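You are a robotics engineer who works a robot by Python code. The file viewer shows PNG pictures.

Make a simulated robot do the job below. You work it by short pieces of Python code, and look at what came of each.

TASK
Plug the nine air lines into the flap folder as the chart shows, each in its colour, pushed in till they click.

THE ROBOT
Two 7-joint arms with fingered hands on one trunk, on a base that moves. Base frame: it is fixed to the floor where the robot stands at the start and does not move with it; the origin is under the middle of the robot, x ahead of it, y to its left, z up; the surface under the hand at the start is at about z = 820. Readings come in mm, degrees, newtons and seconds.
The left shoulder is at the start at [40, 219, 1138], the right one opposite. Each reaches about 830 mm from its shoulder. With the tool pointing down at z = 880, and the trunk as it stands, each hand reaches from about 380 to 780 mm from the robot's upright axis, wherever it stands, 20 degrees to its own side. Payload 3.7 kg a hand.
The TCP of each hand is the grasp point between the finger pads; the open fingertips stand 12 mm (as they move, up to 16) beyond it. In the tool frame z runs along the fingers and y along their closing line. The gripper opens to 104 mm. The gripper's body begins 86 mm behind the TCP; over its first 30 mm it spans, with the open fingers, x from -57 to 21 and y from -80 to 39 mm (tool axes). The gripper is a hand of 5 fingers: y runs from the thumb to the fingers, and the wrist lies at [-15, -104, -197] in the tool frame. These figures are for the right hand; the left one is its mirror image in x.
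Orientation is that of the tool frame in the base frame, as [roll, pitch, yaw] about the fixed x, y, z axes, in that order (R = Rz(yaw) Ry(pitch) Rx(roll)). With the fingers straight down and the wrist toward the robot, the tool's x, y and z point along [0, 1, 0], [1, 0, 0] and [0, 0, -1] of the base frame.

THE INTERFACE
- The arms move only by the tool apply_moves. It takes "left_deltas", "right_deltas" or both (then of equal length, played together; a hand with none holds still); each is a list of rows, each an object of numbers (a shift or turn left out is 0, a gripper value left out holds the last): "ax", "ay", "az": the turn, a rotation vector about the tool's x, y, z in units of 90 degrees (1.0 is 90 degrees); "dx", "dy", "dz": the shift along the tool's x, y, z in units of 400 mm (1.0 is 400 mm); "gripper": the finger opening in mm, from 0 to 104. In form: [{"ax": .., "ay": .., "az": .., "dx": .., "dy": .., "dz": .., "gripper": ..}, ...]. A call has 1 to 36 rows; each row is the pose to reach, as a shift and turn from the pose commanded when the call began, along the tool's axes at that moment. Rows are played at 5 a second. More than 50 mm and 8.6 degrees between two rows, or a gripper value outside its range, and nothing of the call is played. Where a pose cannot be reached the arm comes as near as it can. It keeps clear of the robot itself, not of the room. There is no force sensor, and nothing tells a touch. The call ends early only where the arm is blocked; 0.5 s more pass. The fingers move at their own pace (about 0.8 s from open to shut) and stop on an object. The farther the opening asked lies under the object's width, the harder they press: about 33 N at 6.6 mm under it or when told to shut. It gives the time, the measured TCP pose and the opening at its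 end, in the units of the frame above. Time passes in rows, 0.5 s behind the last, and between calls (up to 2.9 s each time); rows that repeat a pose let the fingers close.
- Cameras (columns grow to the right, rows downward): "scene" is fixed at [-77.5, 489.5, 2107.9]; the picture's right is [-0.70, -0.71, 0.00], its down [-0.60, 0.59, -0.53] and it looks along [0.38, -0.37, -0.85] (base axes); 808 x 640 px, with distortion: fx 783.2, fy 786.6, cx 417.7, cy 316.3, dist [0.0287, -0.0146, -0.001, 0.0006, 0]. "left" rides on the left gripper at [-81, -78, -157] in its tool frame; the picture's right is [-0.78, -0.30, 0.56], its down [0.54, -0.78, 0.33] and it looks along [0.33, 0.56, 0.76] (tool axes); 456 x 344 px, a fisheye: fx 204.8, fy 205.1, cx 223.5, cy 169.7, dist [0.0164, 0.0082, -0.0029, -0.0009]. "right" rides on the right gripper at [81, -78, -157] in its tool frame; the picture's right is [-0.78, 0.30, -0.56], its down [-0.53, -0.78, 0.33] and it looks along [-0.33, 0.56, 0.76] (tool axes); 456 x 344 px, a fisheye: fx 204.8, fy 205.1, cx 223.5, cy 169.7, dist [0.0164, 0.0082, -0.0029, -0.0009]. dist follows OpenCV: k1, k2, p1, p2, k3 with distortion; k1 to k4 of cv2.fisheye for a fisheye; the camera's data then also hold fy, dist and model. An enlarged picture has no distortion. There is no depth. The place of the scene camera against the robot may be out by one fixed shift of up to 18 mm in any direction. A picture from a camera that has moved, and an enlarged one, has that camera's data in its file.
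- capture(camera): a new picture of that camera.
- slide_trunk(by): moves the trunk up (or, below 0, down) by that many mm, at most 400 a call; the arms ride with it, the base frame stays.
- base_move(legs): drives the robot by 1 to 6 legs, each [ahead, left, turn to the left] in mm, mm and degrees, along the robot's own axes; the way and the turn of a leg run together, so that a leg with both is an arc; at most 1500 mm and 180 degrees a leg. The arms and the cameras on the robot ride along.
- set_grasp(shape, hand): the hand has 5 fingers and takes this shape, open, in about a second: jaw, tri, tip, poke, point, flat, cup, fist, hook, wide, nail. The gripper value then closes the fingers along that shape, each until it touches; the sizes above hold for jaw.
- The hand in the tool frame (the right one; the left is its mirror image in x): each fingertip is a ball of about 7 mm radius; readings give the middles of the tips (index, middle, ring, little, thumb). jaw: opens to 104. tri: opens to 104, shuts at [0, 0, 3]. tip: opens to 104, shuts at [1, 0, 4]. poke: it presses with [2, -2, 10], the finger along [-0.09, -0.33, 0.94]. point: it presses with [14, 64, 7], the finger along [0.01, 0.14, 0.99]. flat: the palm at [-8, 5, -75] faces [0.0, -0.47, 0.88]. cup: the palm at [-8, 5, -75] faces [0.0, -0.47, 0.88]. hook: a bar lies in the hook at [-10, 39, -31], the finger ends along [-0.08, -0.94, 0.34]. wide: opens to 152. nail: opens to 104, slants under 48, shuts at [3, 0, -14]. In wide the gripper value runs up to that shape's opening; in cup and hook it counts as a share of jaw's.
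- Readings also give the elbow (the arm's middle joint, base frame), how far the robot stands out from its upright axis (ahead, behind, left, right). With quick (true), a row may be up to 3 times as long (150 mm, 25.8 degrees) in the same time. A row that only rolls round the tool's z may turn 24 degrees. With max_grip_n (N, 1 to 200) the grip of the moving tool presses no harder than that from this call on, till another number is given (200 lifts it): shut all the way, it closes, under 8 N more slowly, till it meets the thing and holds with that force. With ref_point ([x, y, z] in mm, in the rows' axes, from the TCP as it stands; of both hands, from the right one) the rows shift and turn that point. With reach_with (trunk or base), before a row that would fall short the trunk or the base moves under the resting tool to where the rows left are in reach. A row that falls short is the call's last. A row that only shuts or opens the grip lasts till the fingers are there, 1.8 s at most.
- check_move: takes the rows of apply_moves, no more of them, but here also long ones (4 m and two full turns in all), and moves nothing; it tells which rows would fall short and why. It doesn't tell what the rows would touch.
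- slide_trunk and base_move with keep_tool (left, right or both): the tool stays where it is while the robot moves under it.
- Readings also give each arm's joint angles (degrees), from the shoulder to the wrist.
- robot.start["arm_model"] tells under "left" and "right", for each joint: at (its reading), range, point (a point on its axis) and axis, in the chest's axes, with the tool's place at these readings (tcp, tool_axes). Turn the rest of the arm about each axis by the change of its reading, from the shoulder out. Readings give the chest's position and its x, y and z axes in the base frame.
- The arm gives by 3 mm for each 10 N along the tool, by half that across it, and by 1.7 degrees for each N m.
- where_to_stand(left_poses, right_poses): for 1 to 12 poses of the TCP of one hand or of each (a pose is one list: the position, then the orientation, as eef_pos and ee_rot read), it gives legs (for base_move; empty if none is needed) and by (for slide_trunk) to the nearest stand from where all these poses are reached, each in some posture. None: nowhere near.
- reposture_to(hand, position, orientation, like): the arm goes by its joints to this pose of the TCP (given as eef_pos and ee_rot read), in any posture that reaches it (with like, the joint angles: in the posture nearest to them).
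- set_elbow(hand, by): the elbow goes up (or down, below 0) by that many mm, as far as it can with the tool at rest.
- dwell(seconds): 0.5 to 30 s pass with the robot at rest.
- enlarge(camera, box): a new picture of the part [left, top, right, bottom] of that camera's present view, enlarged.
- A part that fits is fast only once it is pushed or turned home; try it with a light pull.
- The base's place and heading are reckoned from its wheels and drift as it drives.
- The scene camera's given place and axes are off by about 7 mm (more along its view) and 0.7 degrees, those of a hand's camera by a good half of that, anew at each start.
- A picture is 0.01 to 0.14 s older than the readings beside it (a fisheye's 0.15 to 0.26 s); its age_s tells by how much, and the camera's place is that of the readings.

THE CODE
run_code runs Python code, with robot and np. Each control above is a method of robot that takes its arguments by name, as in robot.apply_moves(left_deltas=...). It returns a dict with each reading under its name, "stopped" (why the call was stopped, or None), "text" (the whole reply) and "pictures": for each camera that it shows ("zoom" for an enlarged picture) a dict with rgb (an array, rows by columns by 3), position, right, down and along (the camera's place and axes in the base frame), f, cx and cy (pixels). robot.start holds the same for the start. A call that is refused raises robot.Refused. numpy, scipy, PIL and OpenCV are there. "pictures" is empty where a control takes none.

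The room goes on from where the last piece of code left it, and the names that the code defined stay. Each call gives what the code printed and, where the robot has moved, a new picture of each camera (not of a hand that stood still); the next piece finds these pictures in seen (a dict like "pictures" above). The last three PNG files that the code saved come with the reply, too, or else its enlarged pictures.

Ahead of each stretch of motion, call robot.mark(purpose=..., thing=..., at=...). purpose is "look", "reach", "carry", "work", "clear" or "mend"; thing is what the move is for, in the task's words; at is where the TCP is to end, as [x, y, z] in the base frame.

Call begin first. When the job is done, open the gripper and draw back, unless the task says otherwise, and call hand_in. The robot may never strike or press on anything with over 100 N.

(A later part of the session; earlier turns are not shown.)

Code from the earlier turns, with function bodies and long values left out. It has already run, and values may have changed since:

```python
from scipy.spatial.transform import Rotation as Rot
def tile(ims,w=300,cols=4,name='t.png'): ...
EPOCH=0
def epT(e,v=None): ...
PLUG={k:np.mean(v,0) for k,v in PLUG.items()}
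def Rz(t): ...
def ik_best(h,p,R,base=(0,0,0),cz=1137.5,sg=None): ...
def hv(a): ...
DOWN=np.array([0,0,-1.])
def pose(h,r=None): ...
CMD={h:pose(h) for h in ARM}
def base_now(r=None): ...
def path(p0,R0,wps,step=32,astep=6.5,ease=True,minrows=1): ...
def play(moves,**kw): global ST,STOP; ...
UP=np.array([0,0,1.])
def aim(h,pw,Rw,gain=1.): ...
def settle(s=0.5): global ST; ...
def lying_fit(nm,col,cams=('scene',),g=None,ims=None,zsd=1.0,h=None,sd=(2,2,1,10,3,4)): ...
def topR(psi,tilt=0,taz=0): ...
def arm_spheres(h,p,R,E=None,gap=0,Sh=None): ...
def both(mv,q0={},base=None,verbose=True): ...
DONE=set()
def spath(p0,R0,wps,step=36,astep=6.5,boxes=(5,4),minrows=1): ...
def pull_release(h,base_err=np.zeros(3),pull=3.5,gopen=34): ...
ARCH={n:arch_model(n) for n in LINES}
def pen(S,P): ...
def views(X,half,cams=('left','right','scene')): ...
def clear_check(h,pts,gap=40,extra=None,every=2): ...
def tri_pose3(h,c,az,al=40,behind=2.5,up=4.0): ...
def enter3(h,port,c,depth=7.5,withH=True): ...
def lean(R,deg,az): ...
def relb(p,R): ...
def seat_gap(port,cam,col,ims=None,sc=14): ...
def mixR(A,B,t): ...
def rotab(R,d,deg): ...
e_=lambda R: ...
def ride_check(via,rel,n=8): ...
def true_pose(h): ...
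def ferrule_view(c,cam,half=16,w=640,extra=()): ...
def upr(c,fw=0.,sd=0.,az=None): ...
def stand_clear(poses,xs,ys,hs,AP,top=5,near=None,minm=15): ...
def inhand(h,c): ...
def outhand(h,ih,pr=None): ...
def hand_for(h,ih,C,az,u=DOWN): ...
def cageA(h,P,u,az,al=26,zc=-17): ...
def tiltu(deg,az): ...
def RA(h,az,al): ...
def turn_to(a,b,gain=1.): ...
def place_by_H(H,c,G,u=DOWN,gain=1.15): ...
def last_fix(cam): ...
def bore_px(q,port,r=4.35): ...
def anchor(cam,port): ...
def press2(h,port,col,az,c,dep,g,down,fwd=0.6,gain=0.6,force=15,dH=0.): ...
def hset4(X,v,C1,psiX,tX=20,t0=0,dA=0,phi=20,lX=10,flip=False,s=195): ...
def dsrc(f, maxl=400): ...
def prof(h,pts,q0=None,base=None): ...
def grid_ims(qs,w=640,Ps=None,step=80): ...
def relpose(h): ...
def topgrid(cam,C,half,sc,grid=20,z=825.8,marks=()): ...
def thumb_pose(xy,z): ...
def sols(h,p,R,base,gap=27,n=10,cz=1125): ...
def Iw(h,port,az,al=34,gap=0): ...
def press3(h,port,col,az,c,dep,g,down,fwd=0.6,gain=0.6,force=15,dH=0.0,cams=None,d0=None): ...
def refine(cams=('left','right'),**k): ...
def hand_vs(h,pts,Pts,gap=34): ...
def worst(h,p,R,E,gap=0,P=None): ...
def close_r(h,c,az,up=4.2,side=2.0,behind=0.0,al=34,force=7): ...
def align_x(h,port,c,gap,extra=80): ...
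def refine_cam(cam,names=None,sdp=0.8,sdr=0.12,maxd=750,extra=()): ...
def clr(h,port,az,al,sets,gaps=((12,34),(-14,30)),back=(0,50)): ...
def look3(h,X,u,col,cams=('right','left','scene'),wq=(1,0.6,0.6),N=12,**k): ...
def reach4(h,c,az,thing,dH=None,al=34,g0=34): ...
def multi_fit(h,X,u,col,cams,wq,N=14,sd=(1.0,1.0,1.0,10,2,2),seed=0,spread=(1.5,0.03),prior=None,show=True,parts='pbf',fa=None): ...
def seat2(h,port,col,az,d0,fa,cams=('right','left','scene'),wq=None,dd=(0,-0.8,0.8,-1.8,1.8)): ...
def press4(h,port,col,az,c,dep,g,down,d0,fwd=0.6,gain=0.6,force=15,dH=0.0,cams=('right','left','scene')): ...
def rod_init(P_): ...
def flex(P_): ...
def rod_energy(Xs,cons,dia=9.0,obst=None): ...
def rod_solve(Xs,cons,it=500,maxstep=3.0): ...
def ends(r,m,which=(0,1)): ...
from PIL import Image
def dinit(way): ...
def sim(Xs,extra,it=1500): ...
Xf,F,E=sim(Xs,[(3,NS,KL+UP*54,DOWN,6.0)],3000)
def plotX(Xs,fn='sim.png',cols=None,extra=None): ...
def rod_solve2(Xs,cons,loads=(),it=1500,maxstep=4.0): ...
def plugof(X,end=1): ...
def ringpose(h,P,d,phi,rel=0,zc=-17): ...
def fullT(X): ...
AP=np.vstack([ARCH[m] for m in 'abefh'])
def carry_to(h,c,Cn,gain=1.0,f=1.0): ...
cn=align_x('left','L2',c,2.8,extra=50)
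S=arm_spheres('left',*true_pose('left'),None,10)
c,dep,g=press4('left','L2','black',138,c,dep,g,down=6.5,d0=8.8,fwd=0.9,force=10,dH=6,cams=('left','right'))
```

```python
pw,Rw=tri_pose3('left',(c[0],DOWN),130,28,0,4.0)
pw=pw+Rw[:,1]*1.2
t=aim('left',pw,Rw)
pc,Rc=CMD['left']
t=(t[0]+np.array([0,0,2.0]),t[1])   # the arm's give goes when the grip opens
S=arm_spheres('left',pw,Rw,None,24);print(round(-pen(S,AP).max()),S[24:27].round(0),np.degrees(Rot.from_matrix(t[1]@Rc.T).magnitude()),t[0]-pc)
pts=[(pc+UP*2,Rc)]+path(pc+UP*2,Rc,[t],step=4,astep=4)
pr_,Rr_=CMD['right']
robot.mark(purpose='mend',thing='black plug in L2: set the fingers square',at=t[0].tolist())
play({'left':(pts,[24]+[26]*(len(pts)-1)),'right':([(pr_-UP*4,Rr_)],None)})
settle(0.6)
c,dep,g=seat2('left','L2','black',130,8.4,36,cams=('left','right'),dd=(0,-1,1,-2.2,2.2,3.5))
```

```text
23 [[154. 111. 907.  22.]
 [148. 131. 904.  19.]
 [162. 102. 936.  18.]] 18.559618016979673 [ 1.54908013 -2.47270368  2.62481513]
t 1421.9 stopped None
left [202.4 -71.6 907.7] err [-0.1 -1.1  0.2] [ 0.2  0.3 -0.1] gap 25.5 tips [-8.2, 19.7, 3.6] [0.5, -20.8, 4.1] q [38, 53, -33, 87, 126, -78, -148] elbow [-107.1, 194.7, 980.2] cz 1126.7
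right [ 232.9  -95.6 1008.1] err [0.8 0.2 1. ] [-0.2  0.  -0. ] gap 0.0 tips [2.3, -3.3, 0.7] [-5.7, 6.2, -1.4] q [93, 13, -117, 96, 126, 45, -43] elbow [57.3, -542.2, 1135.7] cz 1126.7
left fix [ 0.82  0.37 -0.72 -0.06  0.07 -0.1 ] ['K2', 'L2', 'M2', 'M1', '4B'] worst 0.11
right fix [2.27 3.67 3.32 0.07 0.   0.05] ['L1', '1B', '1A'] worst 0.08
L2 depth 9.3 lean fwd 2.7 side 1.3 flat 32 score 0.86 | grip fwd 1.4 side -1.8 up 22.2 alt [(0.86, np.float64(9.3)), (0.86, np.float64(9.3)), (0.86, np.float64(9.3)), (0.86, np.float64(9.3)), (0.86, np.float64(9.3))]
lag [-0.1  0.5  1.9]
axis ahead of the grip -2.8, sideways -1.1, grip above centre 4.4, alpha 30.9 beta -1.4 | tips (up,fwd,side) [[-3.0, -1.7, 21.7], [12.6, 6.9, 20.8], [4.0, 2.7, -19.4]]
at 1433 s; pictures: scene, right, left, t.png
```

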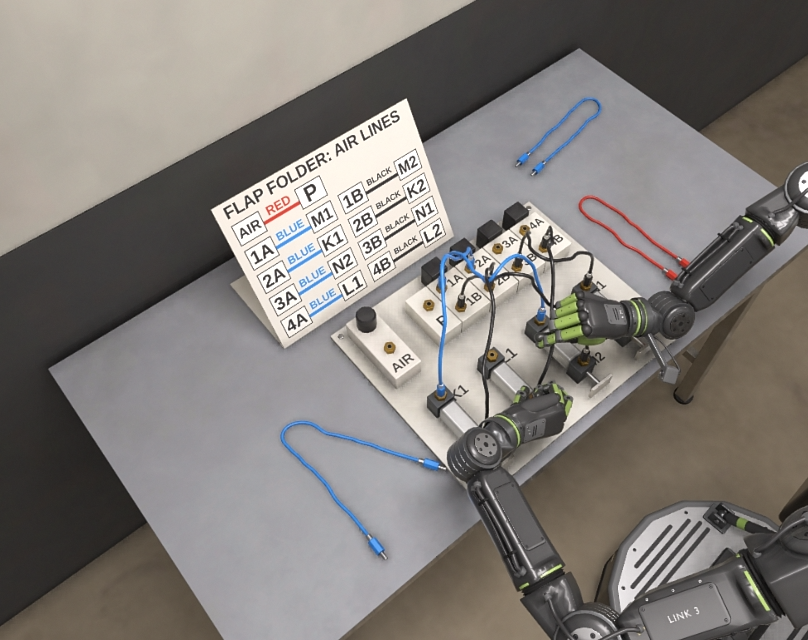

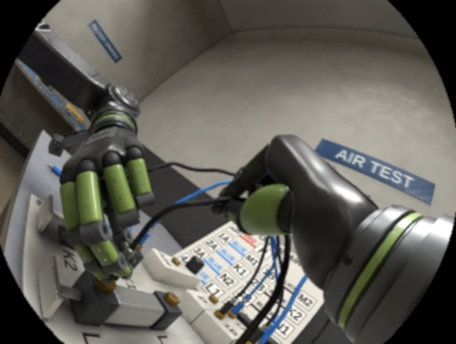

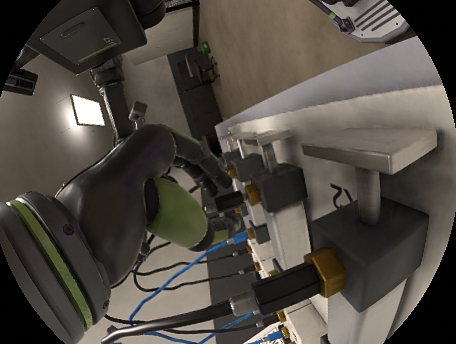

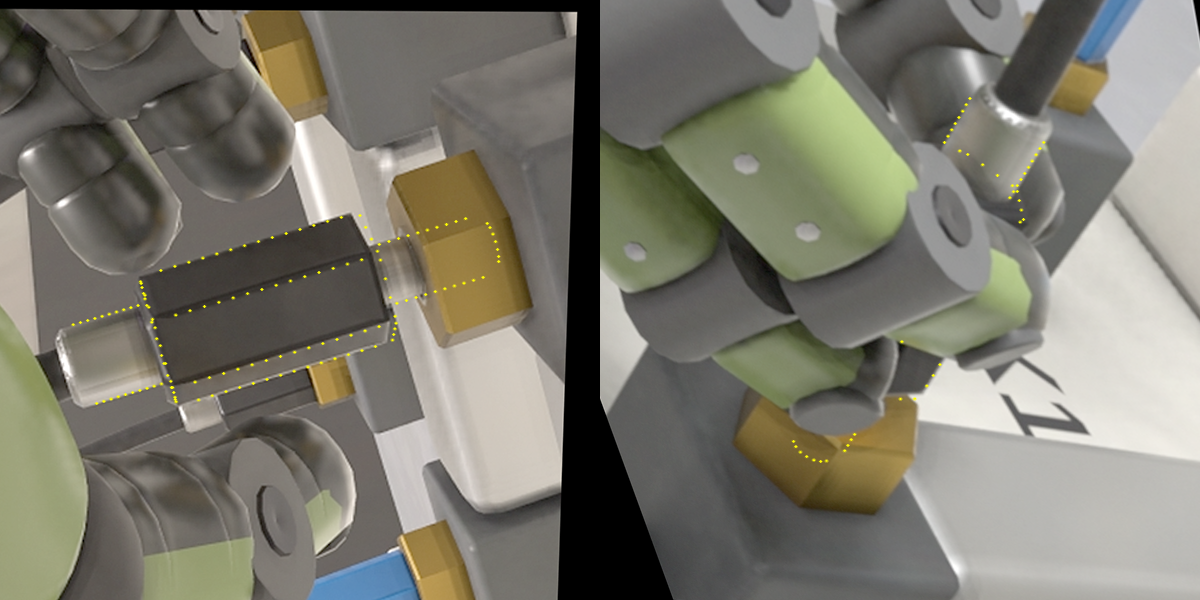

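```python
pc,Rc=CMD['left'];Re,_=epT(EPOCH)
p2=pc+Re.T@(hv(130)*0.9)+UP*-0.6
robot.mark(purpose='work',thing='press the plug home in L2',at=p2.tolist())
play({'left':([(p2,Rc)],0)},max_grip_n=12);settle(0.5)
BE=pose('left')[0]-CMD['left'][0];print(BE)
c,dep,g=seat2('left','L2','black',130,8.9,32,cams=('left','right'))
```

```text
t 1434.1 stopped None
left [201.1 -70.8 905.8] err [-0.9 -1.  -1.1] [ 0.1  0.4 -0. ] gap 9.2 tips [-8.9, 11.4, 4.9] [0.0, -15.8, 2.6] q [38, 53, -33, 88, 126, -78, -148] elbow [-107.7, 197.3, 978.9] cz 1126.7
[-0.87129073 -1.02932881 -1.18964174]
left fix [ 2.07 -0.48 -0.4   0.05 -0.01 -0.09] ['L2', 'M2', 'M1', '4B'] worst 0.12
right fix [ 2.05  3.95  3.82 -0.04  0.04  0.04] ['L1', 'L2', '1B', '1A', 'AIR'] worst 0.13
L2 depth 9.5 lean fwd 2.7 side -0.4 flat 31 score 0.83 | grip fwd 0.0 side -2.0 up 21.7 alt [(0.83, np.float64(9.5)), (0.83, np.float64(9.5)), (0.83, np.float64(9.5)), (0.83, np.float64(9.5)), (0.83, np.float64(9.5))]
lag [0. 0. 0.]
axis ahead of the grip -1.4, sideways -2.3, grip above centre 4.2, alpha 31.1 beta 0.3 | tips (up,fwd,side) [[-5.3, -3.0, 12.4], [11.0, 5.4, 11.2], [5.5, 0.9, -12.2]]
at 1435 s; pictures: scene, left, t.png
```

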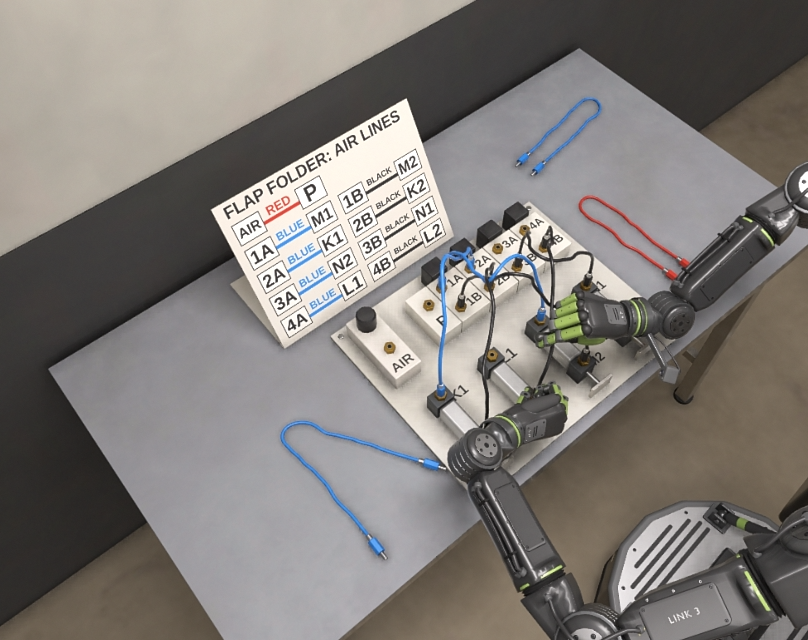

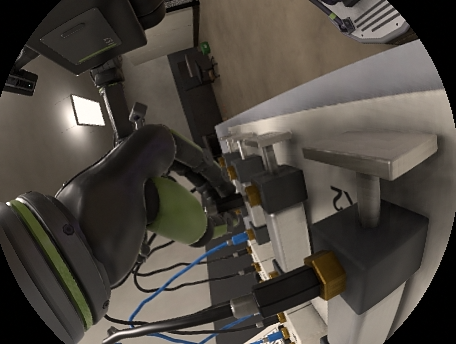

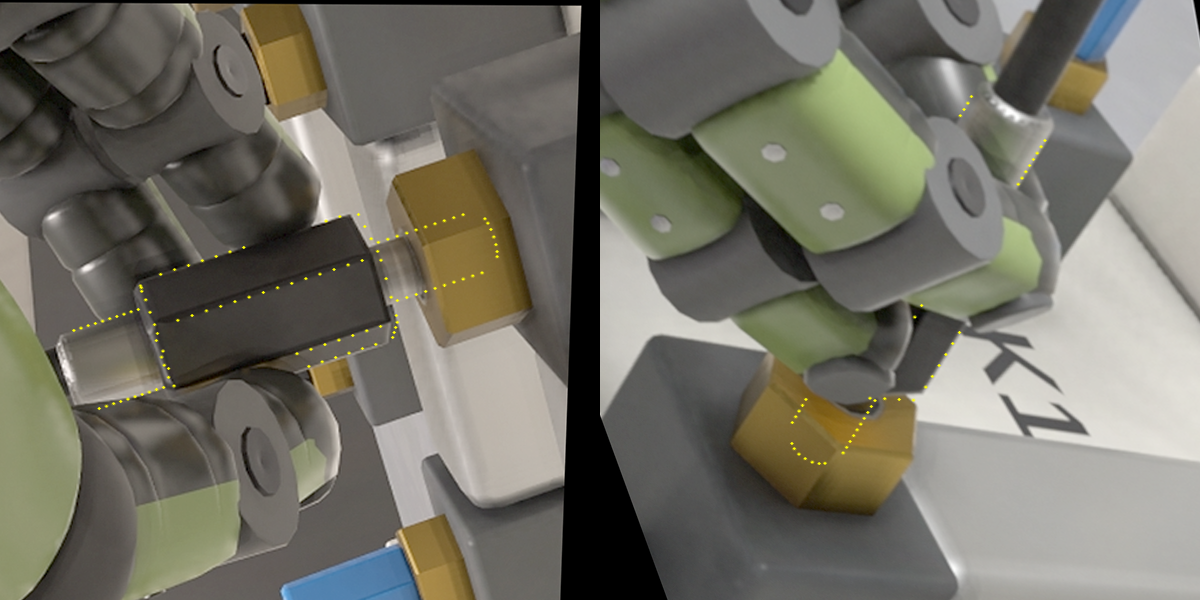

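```python
c,dep,g=press4('left','L2','black',130,c,dep,g,down=13,d0=14.0,fwd=0.7,force=23,dH=5,cams=('left','right'))
```

```text
nudge [ 0.4 -0.7  0. ] down 13
t 1436.1 stopped None
left [199.5 -72.  905.6] err [-3.3 -1.  11.7] [-0.2 -0.4 -0.1] gap 3.4 tips [-10.1, 8.4, 3.8] [2.1, -14.6, 3.0] q [38, 53, -33, 87, 126, -78, -149] elbow [-110.4, 193.8, 978.5] cz 1126.8
right [ 231.7  -95.7 1003.3] err [-0.4  0.1  1.2] [-0.1 -0.2  0.1] gap 0.0 tips [4.1, -5.3, 0.1] [-4.9, 7.5, -1.7] q [92, 12, -118, 95, 125, 45, -43] elbow [60.9, -543.4, 1134.1] cz 1126.8
left fix [ 2.72  0.77 -0.78 -0.12  0.01 -0.04] ['K2', 'L2', 'M2', 'M1', '4B'] worst 0.21
right fix [ 3.18  3.5   2.63 -0.12  0.03  0.12] ['L1', 'L2', '1B', '1A', 'AIR'] worst 0.17
L2 depth 9.6 lean fwd 3.6 side 3.5 flat 28 score 0.73 | grip fwd 0.7 side -3.7 up 19.7 alt [(0.73, np.float64(9.5)), (0.73, np.float64(9.5)), (0.68, np.float64(9.7)), (0.56, np.float64(12.8)), (0.56, np.float64(12.8))]
lag [-2.4 -0.1 12.9]
axis ahead of the grip -2.4, sideways -2.3, grip above centre 2.4, alpha 31.0 beta -3.4 | tips (up,fwd,side) [[-6.0, -3.4, 11.5], [7.9, 4.9, 10.6], [3.4, 1.8, -11.6]]
at 1437 s; pictures: scene, right, left, t.png
```

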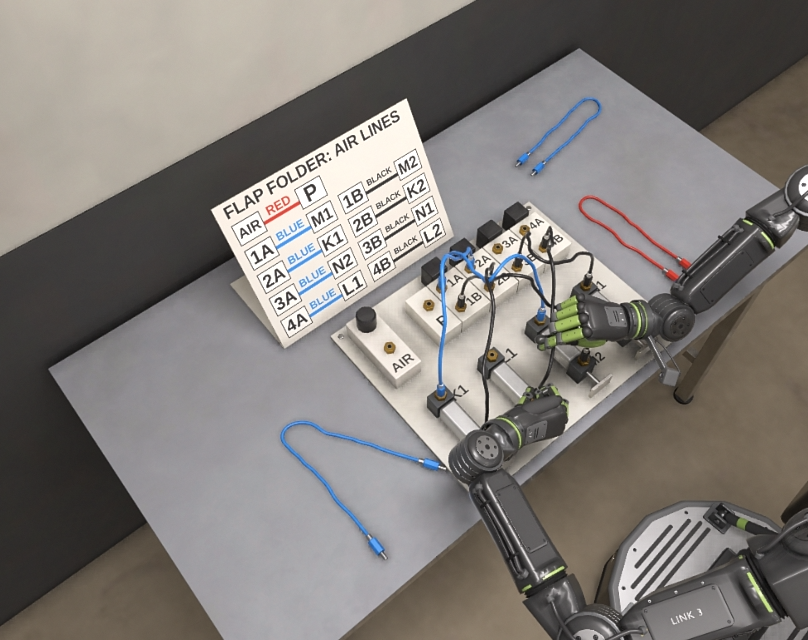

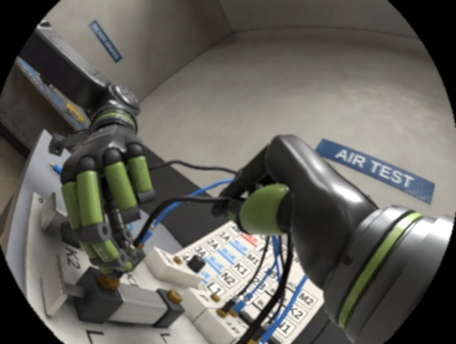

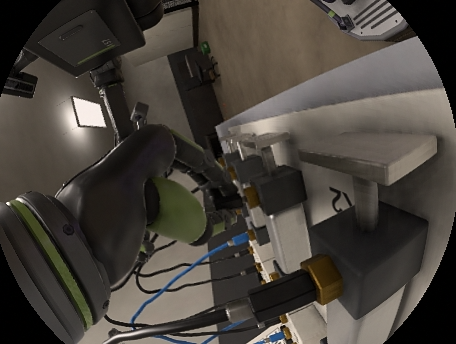

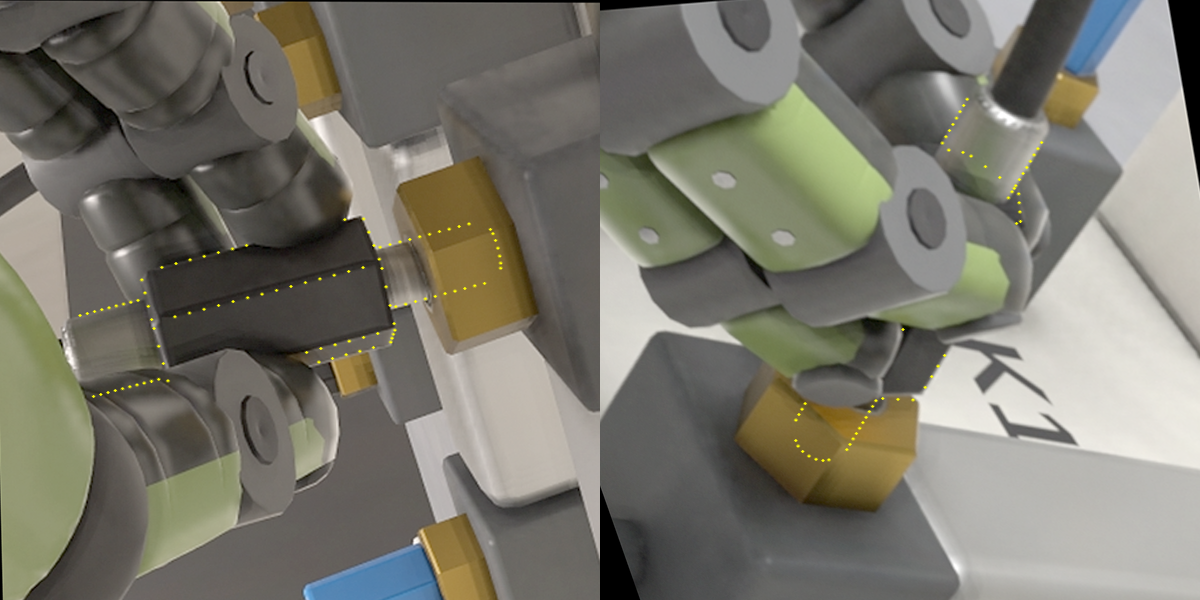

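```python
c,dep,g=press4('left','L2','black',130,c,dep,g,down=-1.5,d0=13.5,fwd=0.9,gain=1.3,force=23,dH=0,cams=('left','right'))
```

```text
nudge [ 2.8 -0.3  0. ] down -1.5
t 1437.5 stopped None
left [201.9 -72.3 900.4] err [-4.3 -0.3  5. ] [ 0.3  0.2 -0.3] gap 3.4 tips [-8.1, 11.1, 4.6] [1.0, -13.8, 3.2] q [38, 52, -33, 86, 126, -78, -149] elbow [-106.1, 193.5, 979.5] cz 1125.4
left fix [ 1.69  0.63 -0.71  0.   -0.01 -0.04] ['L2', 'M2', '4B'] worst 0.05
right fix [ 1.6   4.08  2.52 -0.02  0.1   0.02] ['L1', 'L2', '1B', 'AIR'] worst 0.14
L2 depth 14.8 lean fwd 1.0 side -1.3 flat 31 score 0.83 | grip fwd 1.8 side -0.9 up 13.5 alt [(0.83, np.float64(14.8)), (0.83, np.float64(14.8)), (0.83, np.float64(14.8)), (0.83, np.float64(14.8)), (0.83, np.float64(14.8))]
lag [-3.3  1.3  3.1]
axis ahead of the grip -2.0, sideways -1.3, grip above centre 1.2, alpha 29.2 beta 1.3 | tips (up,fwd,side) [[-3.8, 0.7, 11.3], [8.6, 5.4, 9.7], [3.2, 1.5, -12.4]]
at 1438 s; pictures: scene, left, t.png
```

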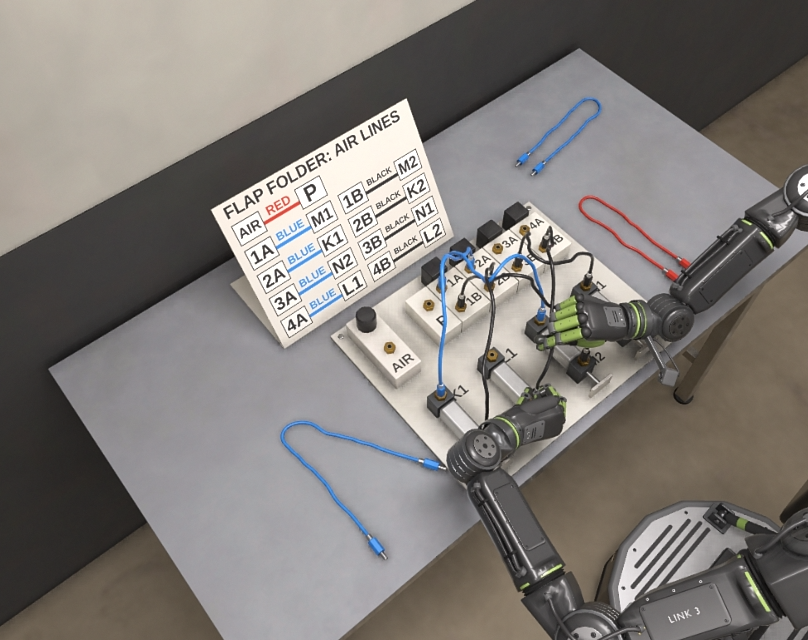

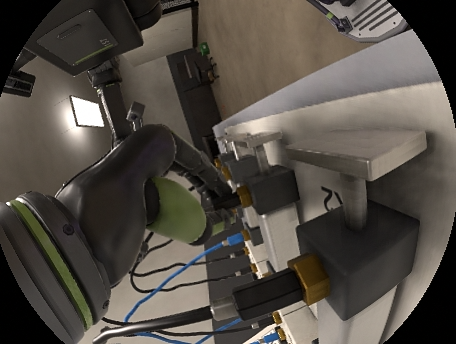

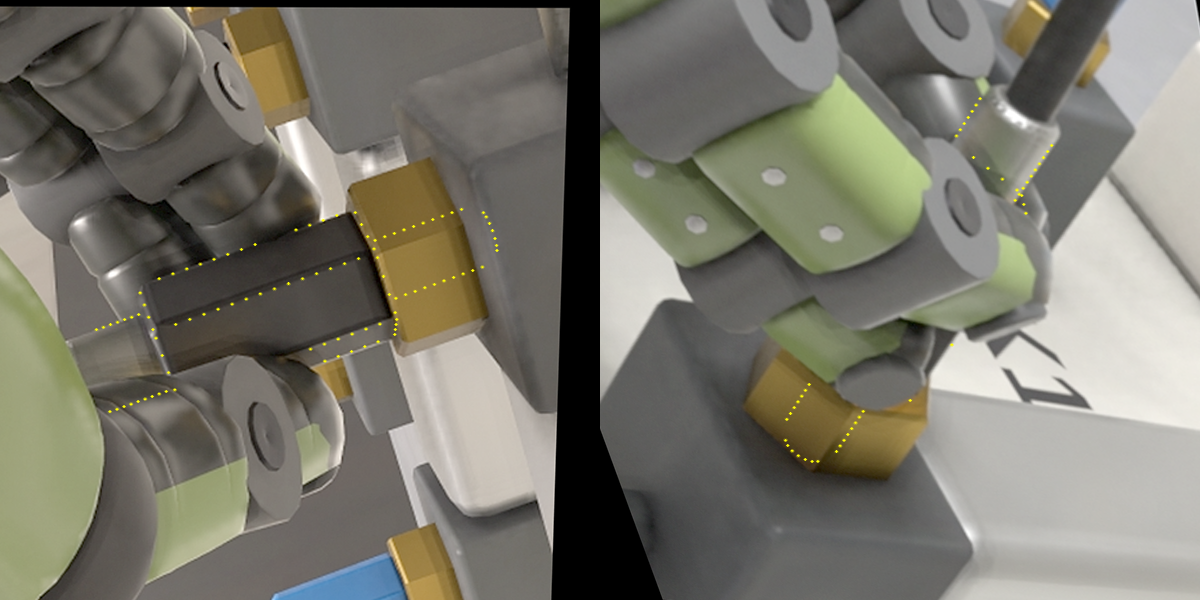

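```python
c,dep,g=press4('left','L2','black',130,c,dep,g,down=3.8,d0=14.6,fwd=0.3,gain=0.3,force=23,dH=0,cams=('left','right'))
```

```text
nudge [-0.  -0.2  0. ] down 3.8
t 1438.8 stopped None
left [202.4 -71.6 896.6] err [-4.   0.8  5. ] [ 0.   0.1 -0.1] gap 4.3 tips [-6.7, 9.0, 4.9] [3.4, -14.2, 3.0] q [38, 52, -33, 86, 125, -78, -149] elbow [-107.1, 192.2, 977.5] cz 1127.5
left fix [ 2.24  1.51 -1.14  0.02 -0.03 -0.06] ['K2', 'L2', 'M2', '4B'] worst 0.12
right fix [1.75 3.81 2.67 0.01 0.12 0.01] ['L1', 'L2', '1B', 'AIR'] worst 0.09
L2 depth 15.1 lean fwd 0.2 side -0.1 flat 31 score 0.81 | grip fwd 2.1 side -1.5 up 12.7 alt [(0.81, np.float64(15.1)), (0.81, np.float64(15.1)), (0.81, np.float64(15.1)), (0.81, np.float64(15.1)), (0.81, np.float64(15.1))]
lag [-3.3  1.5  6.2]
axis ahead of the grip -2.1, sideways -1.5, grip above centre 0.7, alpha 28.1 beta 0.2 | tips (up,fwd,side) [[-6.0, -0.7, 10.7], [8.4, 5.4, 9.7], [3.9, 2.4, -12.4]]
at 1439 s; pictures: scene, t.png
```

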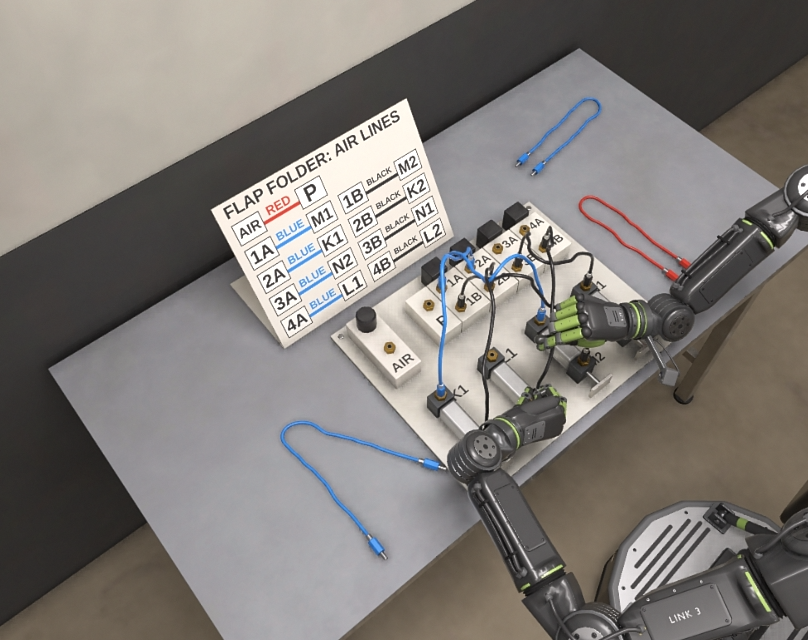

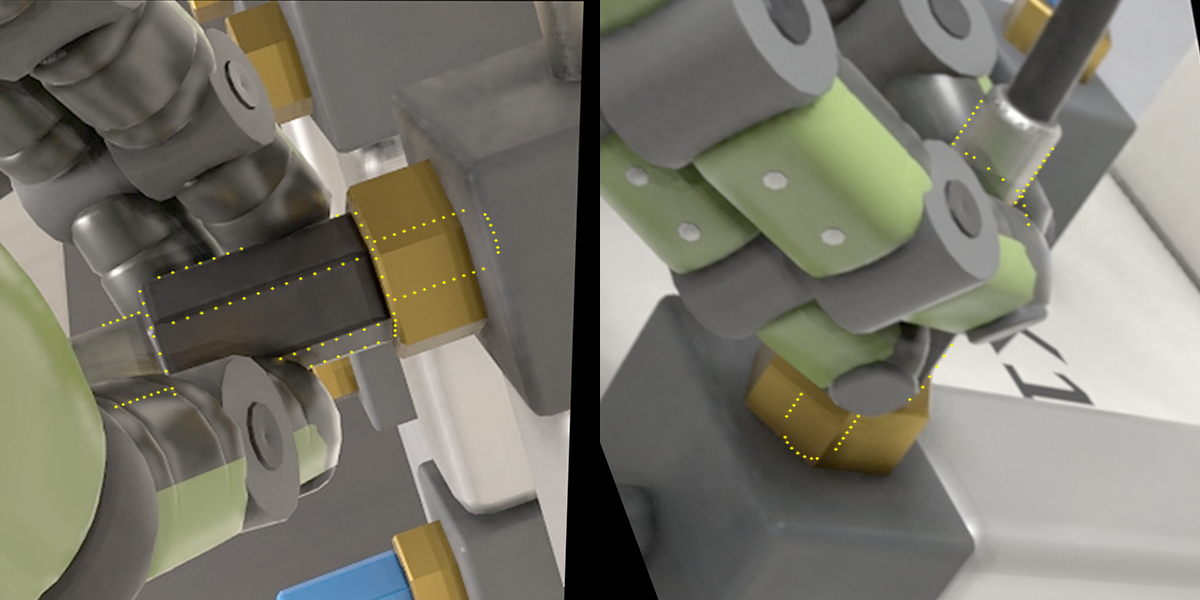

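```python
pull_release('left',BE)
settle(0.5)
c,dep,g=seat2('left','L2','black',130,14.6,31,cams=('left','right'))
ims=[];seat_gap('L2','left','black',ims);seat_gap('K2','left','black',ims);seat_gap('M2','left','black',ims);seat_gap('M1','left','blue',ims)
tile(ims,400,4,'s.png')
```

```text
t 1441.6 stopped None
left [202.  -71.7 899.1] err [-1.1 -0.8 -0.7] [ 0.4  0.1 -0.1] gap 36.4 tips [-9.2, 24.1, 4.3] [-0.3, -25.2, 2.5] q [37, 53, -33, 87, 125, -78, -149] elbow [-106.9, 194.7, 974.6] cz 1126.4
left fix [ 1.08  0.85 -0.09  0.03  0.06  0.05] ['L2', '1B', '4B'] worst 0.06
right fix [ 3.49  3.7   2.68 -0.07  0.09 -0.04] ['L1', '1B', '1A', 'AIR'] worst 0.15
L2 depth 14.7 lean fwd 2.0 side 0.8 flat 31 score 0.85 | grip fwd 1.7 side -1.0 up 13.7 alt [(0.85, np.float64(14.7)), (0.85, np.float64(14.7)), (0.85, np.float64(14.7)), (0.85, np.float64(14.7)), (0.85, np.float64(14.7))]
lag [-0.3  0.1  0.4]
axis ahead of the grip -2.4, sideways -0.7, grip above centre 1.4, alpha 30.3 beta -0.6 | tips (up,fwd,side) [[-6.8, -2.4, 25.2], [8.8, 6.2, 26.2], [1.3, 0.6, -24.2]]
L2 left gap -2.85 edge 9.6
K2 left gap -2.72 edge 12.4
M2 left gap 6.22 edge 0.9
M1 left gap -2.56 edge 2.5
at 1442 s; pictures: scene, left, t.png, s.png
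```

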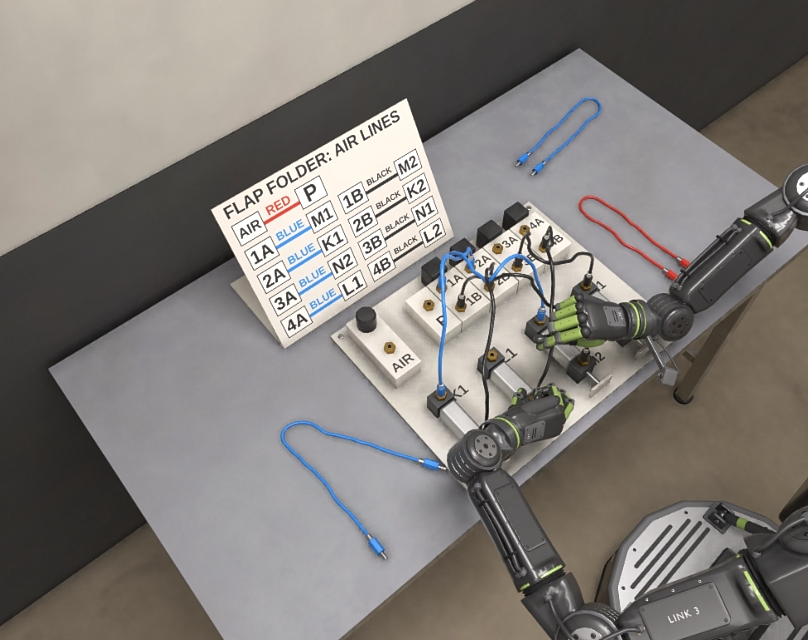

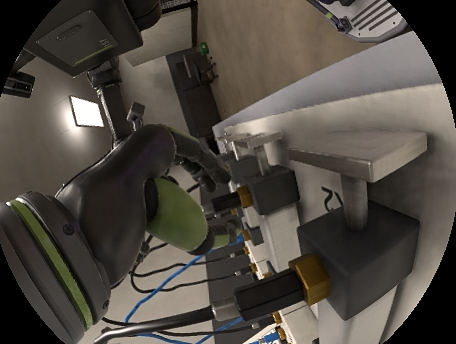

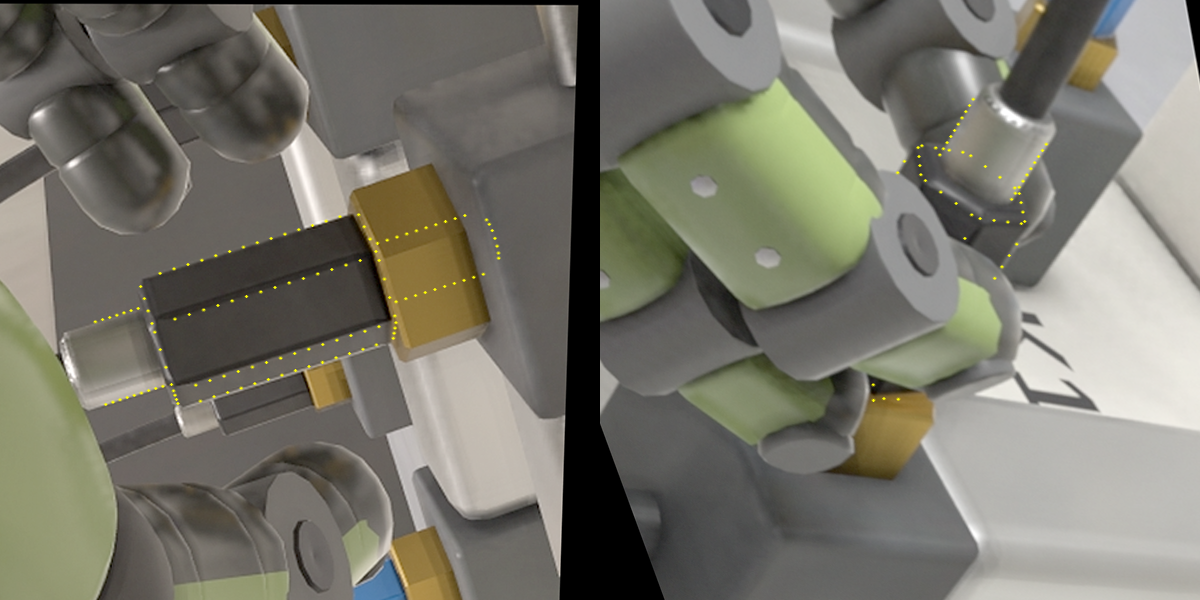

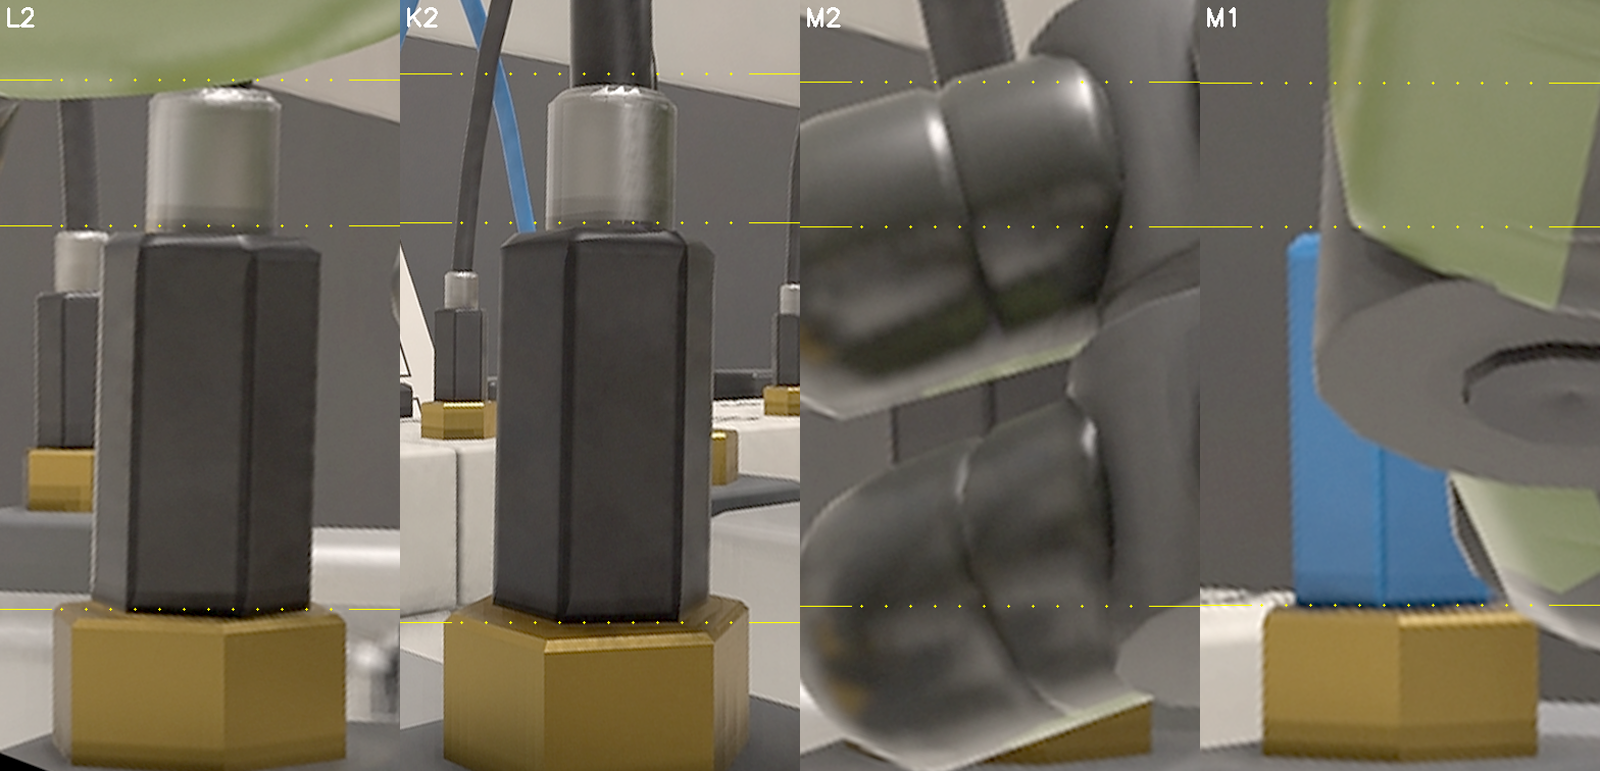

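```python
DONE.add('L2')
for n in ['pinchL','hset4','lying_fit','hset3']:
    print('###');dsrc(globals()[n])
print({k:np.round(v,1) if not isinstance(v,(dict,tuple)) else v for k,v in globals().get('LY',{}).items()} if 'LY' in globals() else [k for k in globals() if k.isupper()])
```

```text
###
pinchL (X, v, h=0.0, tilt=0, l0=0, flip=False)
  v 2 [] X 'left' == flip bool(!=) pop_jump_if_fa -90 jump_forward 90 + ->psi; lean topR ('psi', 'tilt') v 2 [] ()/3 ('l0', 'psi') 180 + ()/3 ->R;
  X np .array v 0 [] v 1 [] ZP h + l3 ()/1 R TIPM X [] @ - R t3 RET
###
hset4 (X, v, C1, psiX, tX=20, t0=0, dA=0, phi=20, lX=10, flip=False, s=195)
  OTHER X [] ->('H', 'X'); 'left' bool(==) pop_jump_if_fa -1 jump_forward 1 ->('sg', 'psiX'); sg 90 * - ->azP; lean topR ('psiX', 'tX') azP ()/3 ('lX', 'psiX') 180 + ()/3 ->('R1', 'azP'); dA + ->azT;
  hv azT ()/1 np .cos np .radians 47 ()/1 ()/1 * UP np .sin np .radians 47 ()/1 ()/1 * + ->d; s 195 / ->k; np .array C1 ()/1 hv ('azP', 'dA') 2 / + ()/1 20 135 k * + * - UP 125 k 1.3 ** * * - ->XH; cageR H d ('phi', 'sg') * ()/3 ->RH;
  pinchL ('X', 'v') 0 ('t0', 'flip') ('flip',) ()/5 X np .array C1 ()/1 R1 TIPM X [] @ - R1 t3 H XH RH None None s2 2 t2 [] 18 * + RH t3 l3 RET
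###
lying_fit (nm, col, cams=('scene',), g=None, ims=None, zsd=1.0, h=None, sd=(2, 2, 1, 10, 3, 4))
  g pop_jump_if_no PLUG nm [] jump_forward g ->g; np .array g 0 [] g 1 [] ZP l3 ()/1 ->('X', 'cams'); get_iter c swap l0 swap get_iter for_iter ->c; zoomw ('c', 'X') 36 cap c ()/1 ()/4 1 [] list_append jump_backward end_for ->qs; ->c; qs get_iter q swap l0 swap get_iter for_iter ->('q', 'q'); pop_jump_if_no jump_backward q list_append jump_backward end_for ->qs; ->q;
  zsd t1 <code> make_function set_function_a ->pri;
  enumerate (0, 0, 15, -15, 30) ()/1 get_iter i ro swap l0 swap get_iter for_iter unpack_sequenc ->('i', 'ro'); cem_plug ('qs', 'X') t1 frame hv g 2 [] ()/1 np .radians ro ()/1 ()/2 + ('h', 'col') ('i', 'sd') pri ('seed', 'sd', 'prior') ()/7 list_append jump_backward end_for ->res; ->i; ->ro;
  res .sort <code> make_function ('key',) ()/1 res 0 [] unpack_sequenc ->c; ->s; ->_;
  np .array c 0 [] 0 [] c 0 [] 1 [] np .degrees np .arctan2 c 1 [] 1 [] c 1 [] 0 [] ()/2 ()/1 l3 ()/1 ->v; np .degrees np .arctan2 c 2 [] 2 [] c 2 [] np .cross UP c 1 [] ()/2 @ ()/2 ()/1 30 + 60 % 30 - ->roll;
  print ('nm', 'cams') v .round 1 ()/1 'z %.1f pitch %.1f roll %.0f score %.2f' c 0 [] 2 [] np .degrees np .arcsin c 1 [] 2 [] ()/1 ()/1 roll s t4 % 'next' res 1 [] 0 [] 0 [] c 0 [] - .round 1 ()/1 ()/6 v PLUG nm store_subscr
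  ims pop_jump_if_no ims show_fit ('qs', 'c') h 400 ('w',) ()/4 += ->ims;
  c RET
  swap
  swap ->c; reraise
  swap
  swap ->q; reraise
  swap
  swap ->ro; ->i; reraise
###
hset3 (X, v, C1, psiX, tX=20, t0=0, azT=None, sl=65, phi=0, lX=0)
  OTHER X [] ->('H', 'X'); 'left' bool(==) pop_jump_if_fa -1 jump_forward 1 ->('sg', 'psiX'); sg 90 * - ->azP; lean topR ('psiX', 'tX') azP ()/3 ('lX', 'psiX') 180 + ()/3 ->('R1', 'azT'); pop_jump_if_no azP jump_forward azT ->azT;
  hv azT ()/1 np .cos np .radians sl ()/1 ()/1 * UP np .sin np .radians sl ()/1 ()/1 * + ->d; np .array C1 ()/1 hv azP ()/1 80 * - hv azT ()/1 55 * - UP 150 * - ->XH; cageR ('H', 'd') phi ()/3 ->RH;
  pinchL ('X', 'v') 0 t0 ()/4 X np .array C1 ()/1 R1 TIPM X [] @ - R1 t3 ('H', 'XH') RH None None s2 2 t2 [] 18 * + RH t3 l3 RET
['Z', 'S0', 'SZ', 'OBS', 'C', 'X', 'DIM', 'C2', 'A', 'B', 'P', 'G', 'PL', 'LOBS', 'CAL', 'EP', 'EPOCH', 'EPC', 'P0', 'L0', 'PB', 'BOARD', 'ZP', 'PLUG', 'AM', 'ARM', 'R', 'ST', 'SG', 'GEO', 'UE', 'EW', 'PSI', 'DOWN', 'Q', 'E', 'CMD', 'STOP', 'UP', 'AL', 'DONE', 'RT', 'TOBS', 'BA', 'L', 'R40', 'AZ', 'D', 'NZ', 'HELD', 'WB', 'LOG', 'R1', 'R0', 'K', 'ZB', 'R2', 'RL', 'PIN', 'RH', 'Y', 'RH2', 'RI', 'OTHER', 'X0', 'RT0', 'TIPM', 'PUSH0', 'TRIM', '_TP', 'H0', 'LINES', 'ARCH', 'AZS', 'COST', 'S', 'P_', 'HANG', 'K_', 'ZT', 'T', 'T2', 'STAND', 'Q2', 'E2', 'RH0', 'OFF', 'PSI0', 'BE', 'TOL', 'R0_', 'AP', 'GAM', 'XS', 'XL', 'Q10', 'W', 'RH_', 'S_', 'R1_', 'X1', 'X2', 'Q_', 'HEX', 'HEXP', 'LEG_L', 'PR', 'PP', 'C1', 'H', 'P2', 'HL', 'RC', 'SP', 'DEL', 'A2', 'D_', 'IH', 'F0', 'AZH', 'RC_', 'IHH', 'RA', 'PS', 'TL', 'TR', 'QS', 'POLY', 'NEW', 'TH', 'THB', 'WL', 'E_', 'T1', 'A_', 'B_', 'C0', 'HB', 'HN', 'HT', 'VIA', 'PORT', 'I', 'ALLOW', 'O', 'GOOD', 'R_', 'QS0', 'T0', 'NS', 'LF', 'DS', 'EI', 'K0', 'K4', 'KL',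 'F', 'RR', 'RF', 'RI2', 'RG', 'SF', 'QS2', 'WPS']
at 1442 s; pictures: none, as the robot has not moved
```

```python
ims=[];lying_fit('bLA2','blue',cams=('scene',),g=(232,280,-178),ims=ims,sd=(4,4,1,10,3,6));v=PLUG['bLA2']
tile(ims,400,2)
SET=hset4('right',v,(290,330,1065),-15,t0=20,dA=-10,phi=10)
stand=(-100,750,-30)
def relof(p,R,b):
    Rb=Rz(np.radians(b[2]));return Rb.T@(p-np.r_[b[:2],0]),Rb.T@R
for h,p,R in SET: print(h,p.round(0),round(ik_best(h,p,R,stand,sg=-1)[0]),relof(p,R,stand)[0].round(0),relof(p,R,stand)[1][:,1:].T.round(2).tolist())
relR=(np.array([400,-250,1040.]),relof(*SET[0][1:],stand)[1]);relL=(np.array([400,130,1120.]),relof(*SET[2][1:],stand)[1])
tR=relb(*relR);tL=relb(*relL)
pc,Rc=CMD['right'];pl,Rl=CMD['left']
w1=(pc+np.array([-0.8,-0.45,0.4])*55,Rc);w2=(pc+np.array([-115,-110,45]),Rc)
print(tR[0],tL[0],np.degrees(Rot.from_matrix(tR[1]@Rc.T).magnitude()))
for sg in (1,-1):
    m,Q_,E_=ik_best('right',*tR,base_now()[0],sg=sg);print(sg,m,np.round(Q_))
ptsL=spath(pl,Rl,[(pl-Rl[:,2]*55+UP*8,Rl),(pl+[-85,40,110],mixR(Rl,tL[1],0.3)),tL],step=26,astep=5)
ptsR=spath(pc,Rc,[w1,w2,tR],step=26,astep=5)
q=both({'right':ptsR,'left':ptsL});clear_check('right',ptsR,50);clear_check('left',ptsL,36)
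```

```text
bLA2 ('scene',) [231.5 283.5 174.4] z 829.5 pitch 0.2 roll -3 score 1.24 next [ 0. -0. -0.]
right [230. 284. 833.] 25 [ 519. -239.  833.] [[0.41, -0.91, 0.0], [0.31, 0.14, -0.94]]
right [ 289.  329. 1068.] 41 [ 548. -170. 1068.] [[0.95, 0.25, 0.17], [0.07, 0.37, -0.93]]
left [344. 471. 923.] 39 [524. -20. 923.] [[0.97, 0.21, 0.12], [0.16, -0.2, -0.97]]
[ 106.37597645 -526.14288636 1040.        ] [ 113.0078909 -146.2007622 1120.       ] 128.47854991774625
1 5.839900034708421 [ 151.   46. -138.  138.  -99.   83.  -28.]
-1 5.839900034708421 [ 151.   46. -138.  138.   81.  -83.  152.]
right 40 rows; min margin -20 end -6 jump 39 q [47, -26, 7, 137, 111, 121, -169] elbow [ -27. -350.  949.]
left 41 rows; min margin -1 end 7 jump 50 q [-18, 140, 50, 132, 92, -59, 101] elbow [-152.  143. 1363.]
  arms gap 58 at row 0 spheres [17, 6] end 189
right (tube, chart/knob, lowest): [(0, 319, 945), (-15, 339, 954), (-39, 377, 968), (-59, 425, 980), (-85, 469, 988), (-99, 484, 990), (-109, 500, 995), (-127, 505, 1004), (-150, 502, 1010), (-171, 501, 1012), (-178, 502, 1014), (-189, 505, 930), (-203, 510, 852), (-219, 516, 846), (-235, 524, 837), (-245, 532, 833), (-225, 536, 865), (-213, 536, 883), (-211, 533, 888), (-211, 532, 889)]
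left (tube, chart/knob, lowest): [(-19, 294, 880), (-23, 298, 886), (-27, 308, 902), (-45, 328, 923), (-66, 348, 939), (-82, 366, 956), (-94, 382, 956), (-104, 392, 957), (-111, 400, 956), (-120, 408, 973), (-130, 417, 989), (-140, 423, 1007), (-142, 426, 1043), (-136, 429, 1054), (-131, 434, 1065), (-125, 438, 1075), (-120, 444, 1085), (-115, 449, 1095), (-112, 451, 1102), (-111, 453, 1105), (-111, 453, 1106)]
at 1442 s; pictures: t.png
```

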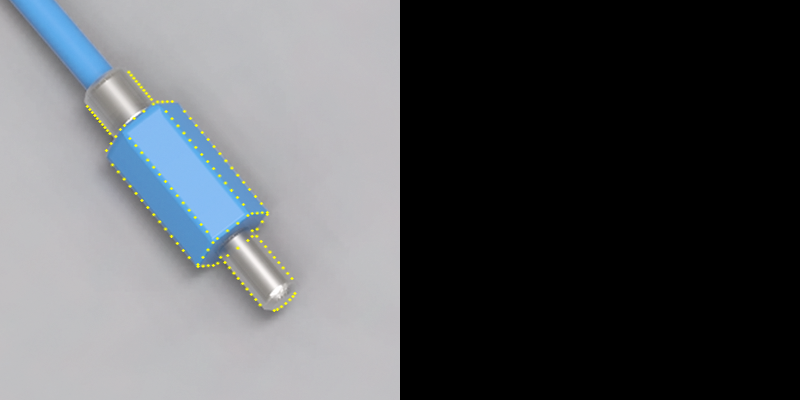

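```python
for h,p,R in SET:
    for sg in (1,-1):
        m,Q_,E_=ik_best(h,p,R,stand,sg=sg);print(h,sg,round(m),np.round(Q_))
b=base_now()[0]
for psi,tilt in ((0,10),(-20,10),(-35,15)):
    relR=(np.array([440,-250,1020.]),lean(topR(psi),tilt,200))
    tR=relb(*relR)
    ptsR=spath(pc,Rc,[w1,w2,tR],step=26,astep=5)
    print(psi);both({'right':ptsR})
for psi,x in ((-10,440),(-30,440),(-30,470)):
    relL=(np.array([x,190,1040.]),lean(topR(psi),15,140))
    tL=relb(*relL)
    ptsL=spath(pl,Rl,[(pl-Rl[:,2]*55+UP*8,Rl),(pl+[-75,30,90],mixR(Rl,tL[1],0.3)),tL],step=26,astep=5)
    print(psi,x);both({'left':ptsL})
```

```text
right 1 28 [  93.   42. -119.  110. -136.   83.  -27.]
right -1 25 [  81.   45. -103.  110.   38.  -90.  145.]
right 1 30 [ 106.   58.  -95.  103.  -89.   47. -142.]
right -1 41 [ 112.   57. -102.  103.   93.  -44.   38.]
left 1 33 [ 102.   15. -112.  104. -131.   71.  -61.]
left -1 39 [  96.   17. -105.  104.   46.  -76.  114.]
0
right 30 rows; min margin -33 end 11 jump 122 q [145, 69, -135, 133, 65, -59, 71] elbow [-173. -778. 1221.]
  arms gap 52 at row 3 spheres [17, 5] end 421
-20
right 33 rows; min margin -32 end 7 jump 129 q [148, 58, -140, 134, 65, -67, 99] elbow [-149. -749. 1271.]
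  arms gap 52 at row 3 spheres [17, 5] end 399
-35
right 35 rows; min margin -30 end 8 jump 145 q [146, 54, -138, 136, 63, -75, 120] elbow [-133. -735. 1283.]
  arms gap 52 at row 3 spheres [17, 5] end 395
-10 440
left 36 rows; min margin 5 end 10 jump 14 q [-28, 121, 38, 134, 66, -44, 78] elbow [-143.  215. 1274.]
  arms gap -4 at row 35 spheres [2, 3] end -4
-30 440
left 33 rows; min margin 0 end 0 jump 38 q [-12, 147, 4, 130, 118, 3, 18] elbow [-167.  122. 1384.]
  arms gap -1 at row 32 spheres [2, 3] end -1
-30 470
left 33 rows; min margin 14 end 19 jump 29 q [-25, 128, 25, 123, 87, -20, 40] elbow [-139.  195. 1303.]
  arms gap -12 at row 28 spheres [2, 3] end -7
at 1442 s; pictures: none, as the robot has not moved
```

```python
w1=(pc+np.array([-0.8,-0.45,0.4])*55,Rc);w2=(pc+np.array([-95,-135,60]),rotab(Rc,UP,5))
ptsR=spath(pc,Rc,[w1,w2],step=20,astep=5)
Rl2=rotab(Rl,Rl[:,1],0)
ptsL=spath(pl,Rl,[(pl-Rl[:,2]*55+UP*8,Rl),(pl+[-70,55,100],lean(Rl,-12,110))],step=20,astep=5)
q=both({'right':ptsR,'left':ptsL});clear_check('right',ptsR,50);clear_check('left',ptsL,36)
b=base_now()[0];OFF={}
ride_check([(-335,-150,0),(-325,380,-18),(-100,750,-30)],{'right':relof(*ptsR[-1],b),'left':relof(*ptsL[-1],b)},n=7)
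```

```text
right 17 rows; min margin 15 end 15 jump 4 q [112, 38, -132, 128, 115, 48, -35] elbow [ -12. -674. 1212.]
left 14 rows; min margin 22 end 27 jump 5 q [38, 67, -20, 102, 128, -88, -128] elbow [-143.  239. 1034.]
  arms gap 58 at row 0 spheres [17, 6] end 182
right (tube, chart/knob, lowest): [(3, 315, 943), (-4, 323, 947), (-18, 345, 955), (-37, 377, 969), (-46, 410, 982), (-56, 439, 992), (-71, 461, 999), (-80, 471, 1002), (-82, 474, 1003)]
left (tube, chart/knob, lowest): [(-22, 295, 881), (-24, 300, 889), (-30, 312, 907), (-47, 333, 947), (-64, 352, 966), (-73, 362, 973), (-76, 364, 974)]
(-335, -150, 0) {'right': [88, 88, 94, 103, 116, 130, 140], 'left': [83, 85, 93, 103, 117, 133, 150]}
(-325, 380, -18) {'right': [140, 157, 144, 152, 185, 217, 255], 'left': [150, 182, 226, 275, 331, 389, 450]}
(-100, 750, -30) {'right': [255, 259, 265, 283, 307, 333, 361], 'left': [450, 488, 531, 577, 625, 675, 721]}
at 1442 s; pictures: none, as the robot has not moved
```

```python
robot.mark(purpose='clear',thing='black line 4B-L2',at=ptsR[-1][0].tolist())
play({'right':([(pc,Rc)]+ptsR,42),'left':([(pl,Rl)]+ptsL,36)})
settle(0.5)
ALLOW={}
refine(('left','right'))
QS=views(np.array([320,-210,1010.]),215)
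Image.fromarray(grid_ims(QS,Ps=[Xf[3][::2]]+[ARCH[m] for m in 'fh'])).save('t.png')
```

```text
t 1446.6 stopped None
right [ 139.4 -231.2 1063.7] err [ 2.3 -0.4  1.6] [-0.1 -0.1 -0.3] gap 42.6 tips [-0.5, 29.3, 4.1] [0.4, -29.0, 2.8] q [104, 43, -121, 127, 116, 40, -41] elbow [-17.7, -695.1, 1174.4] cz 1126.6
left [132.5 -17.6 998.5] err [-0.6 -1.7 -1.3] [ 0.2  0.3 -0.2] gap 34.7 tips [-8.1, 25.4, 3.6] [0.1, -25.7, 2.6] q [43, 69, -28, 102, 131, -86, -131] elbow [-149.2, 243.4, 1050.4] cz 1126.6
left fix [ 0.4   0.56 -1.45 -0.11  0.02 -0.01] ['P', 'L1', 'N2', 'K2', 'L2', 'M2', 'M1'] worst 0.24
right fix [ 2.29  4.51  2.34 -0.07  0.04  0.1 ] ['L1', '3A', 'L2', 'K2', '1B', 'K1'] worst 0.27
at 1447 s; pictures: scene, right, left, t.png
```

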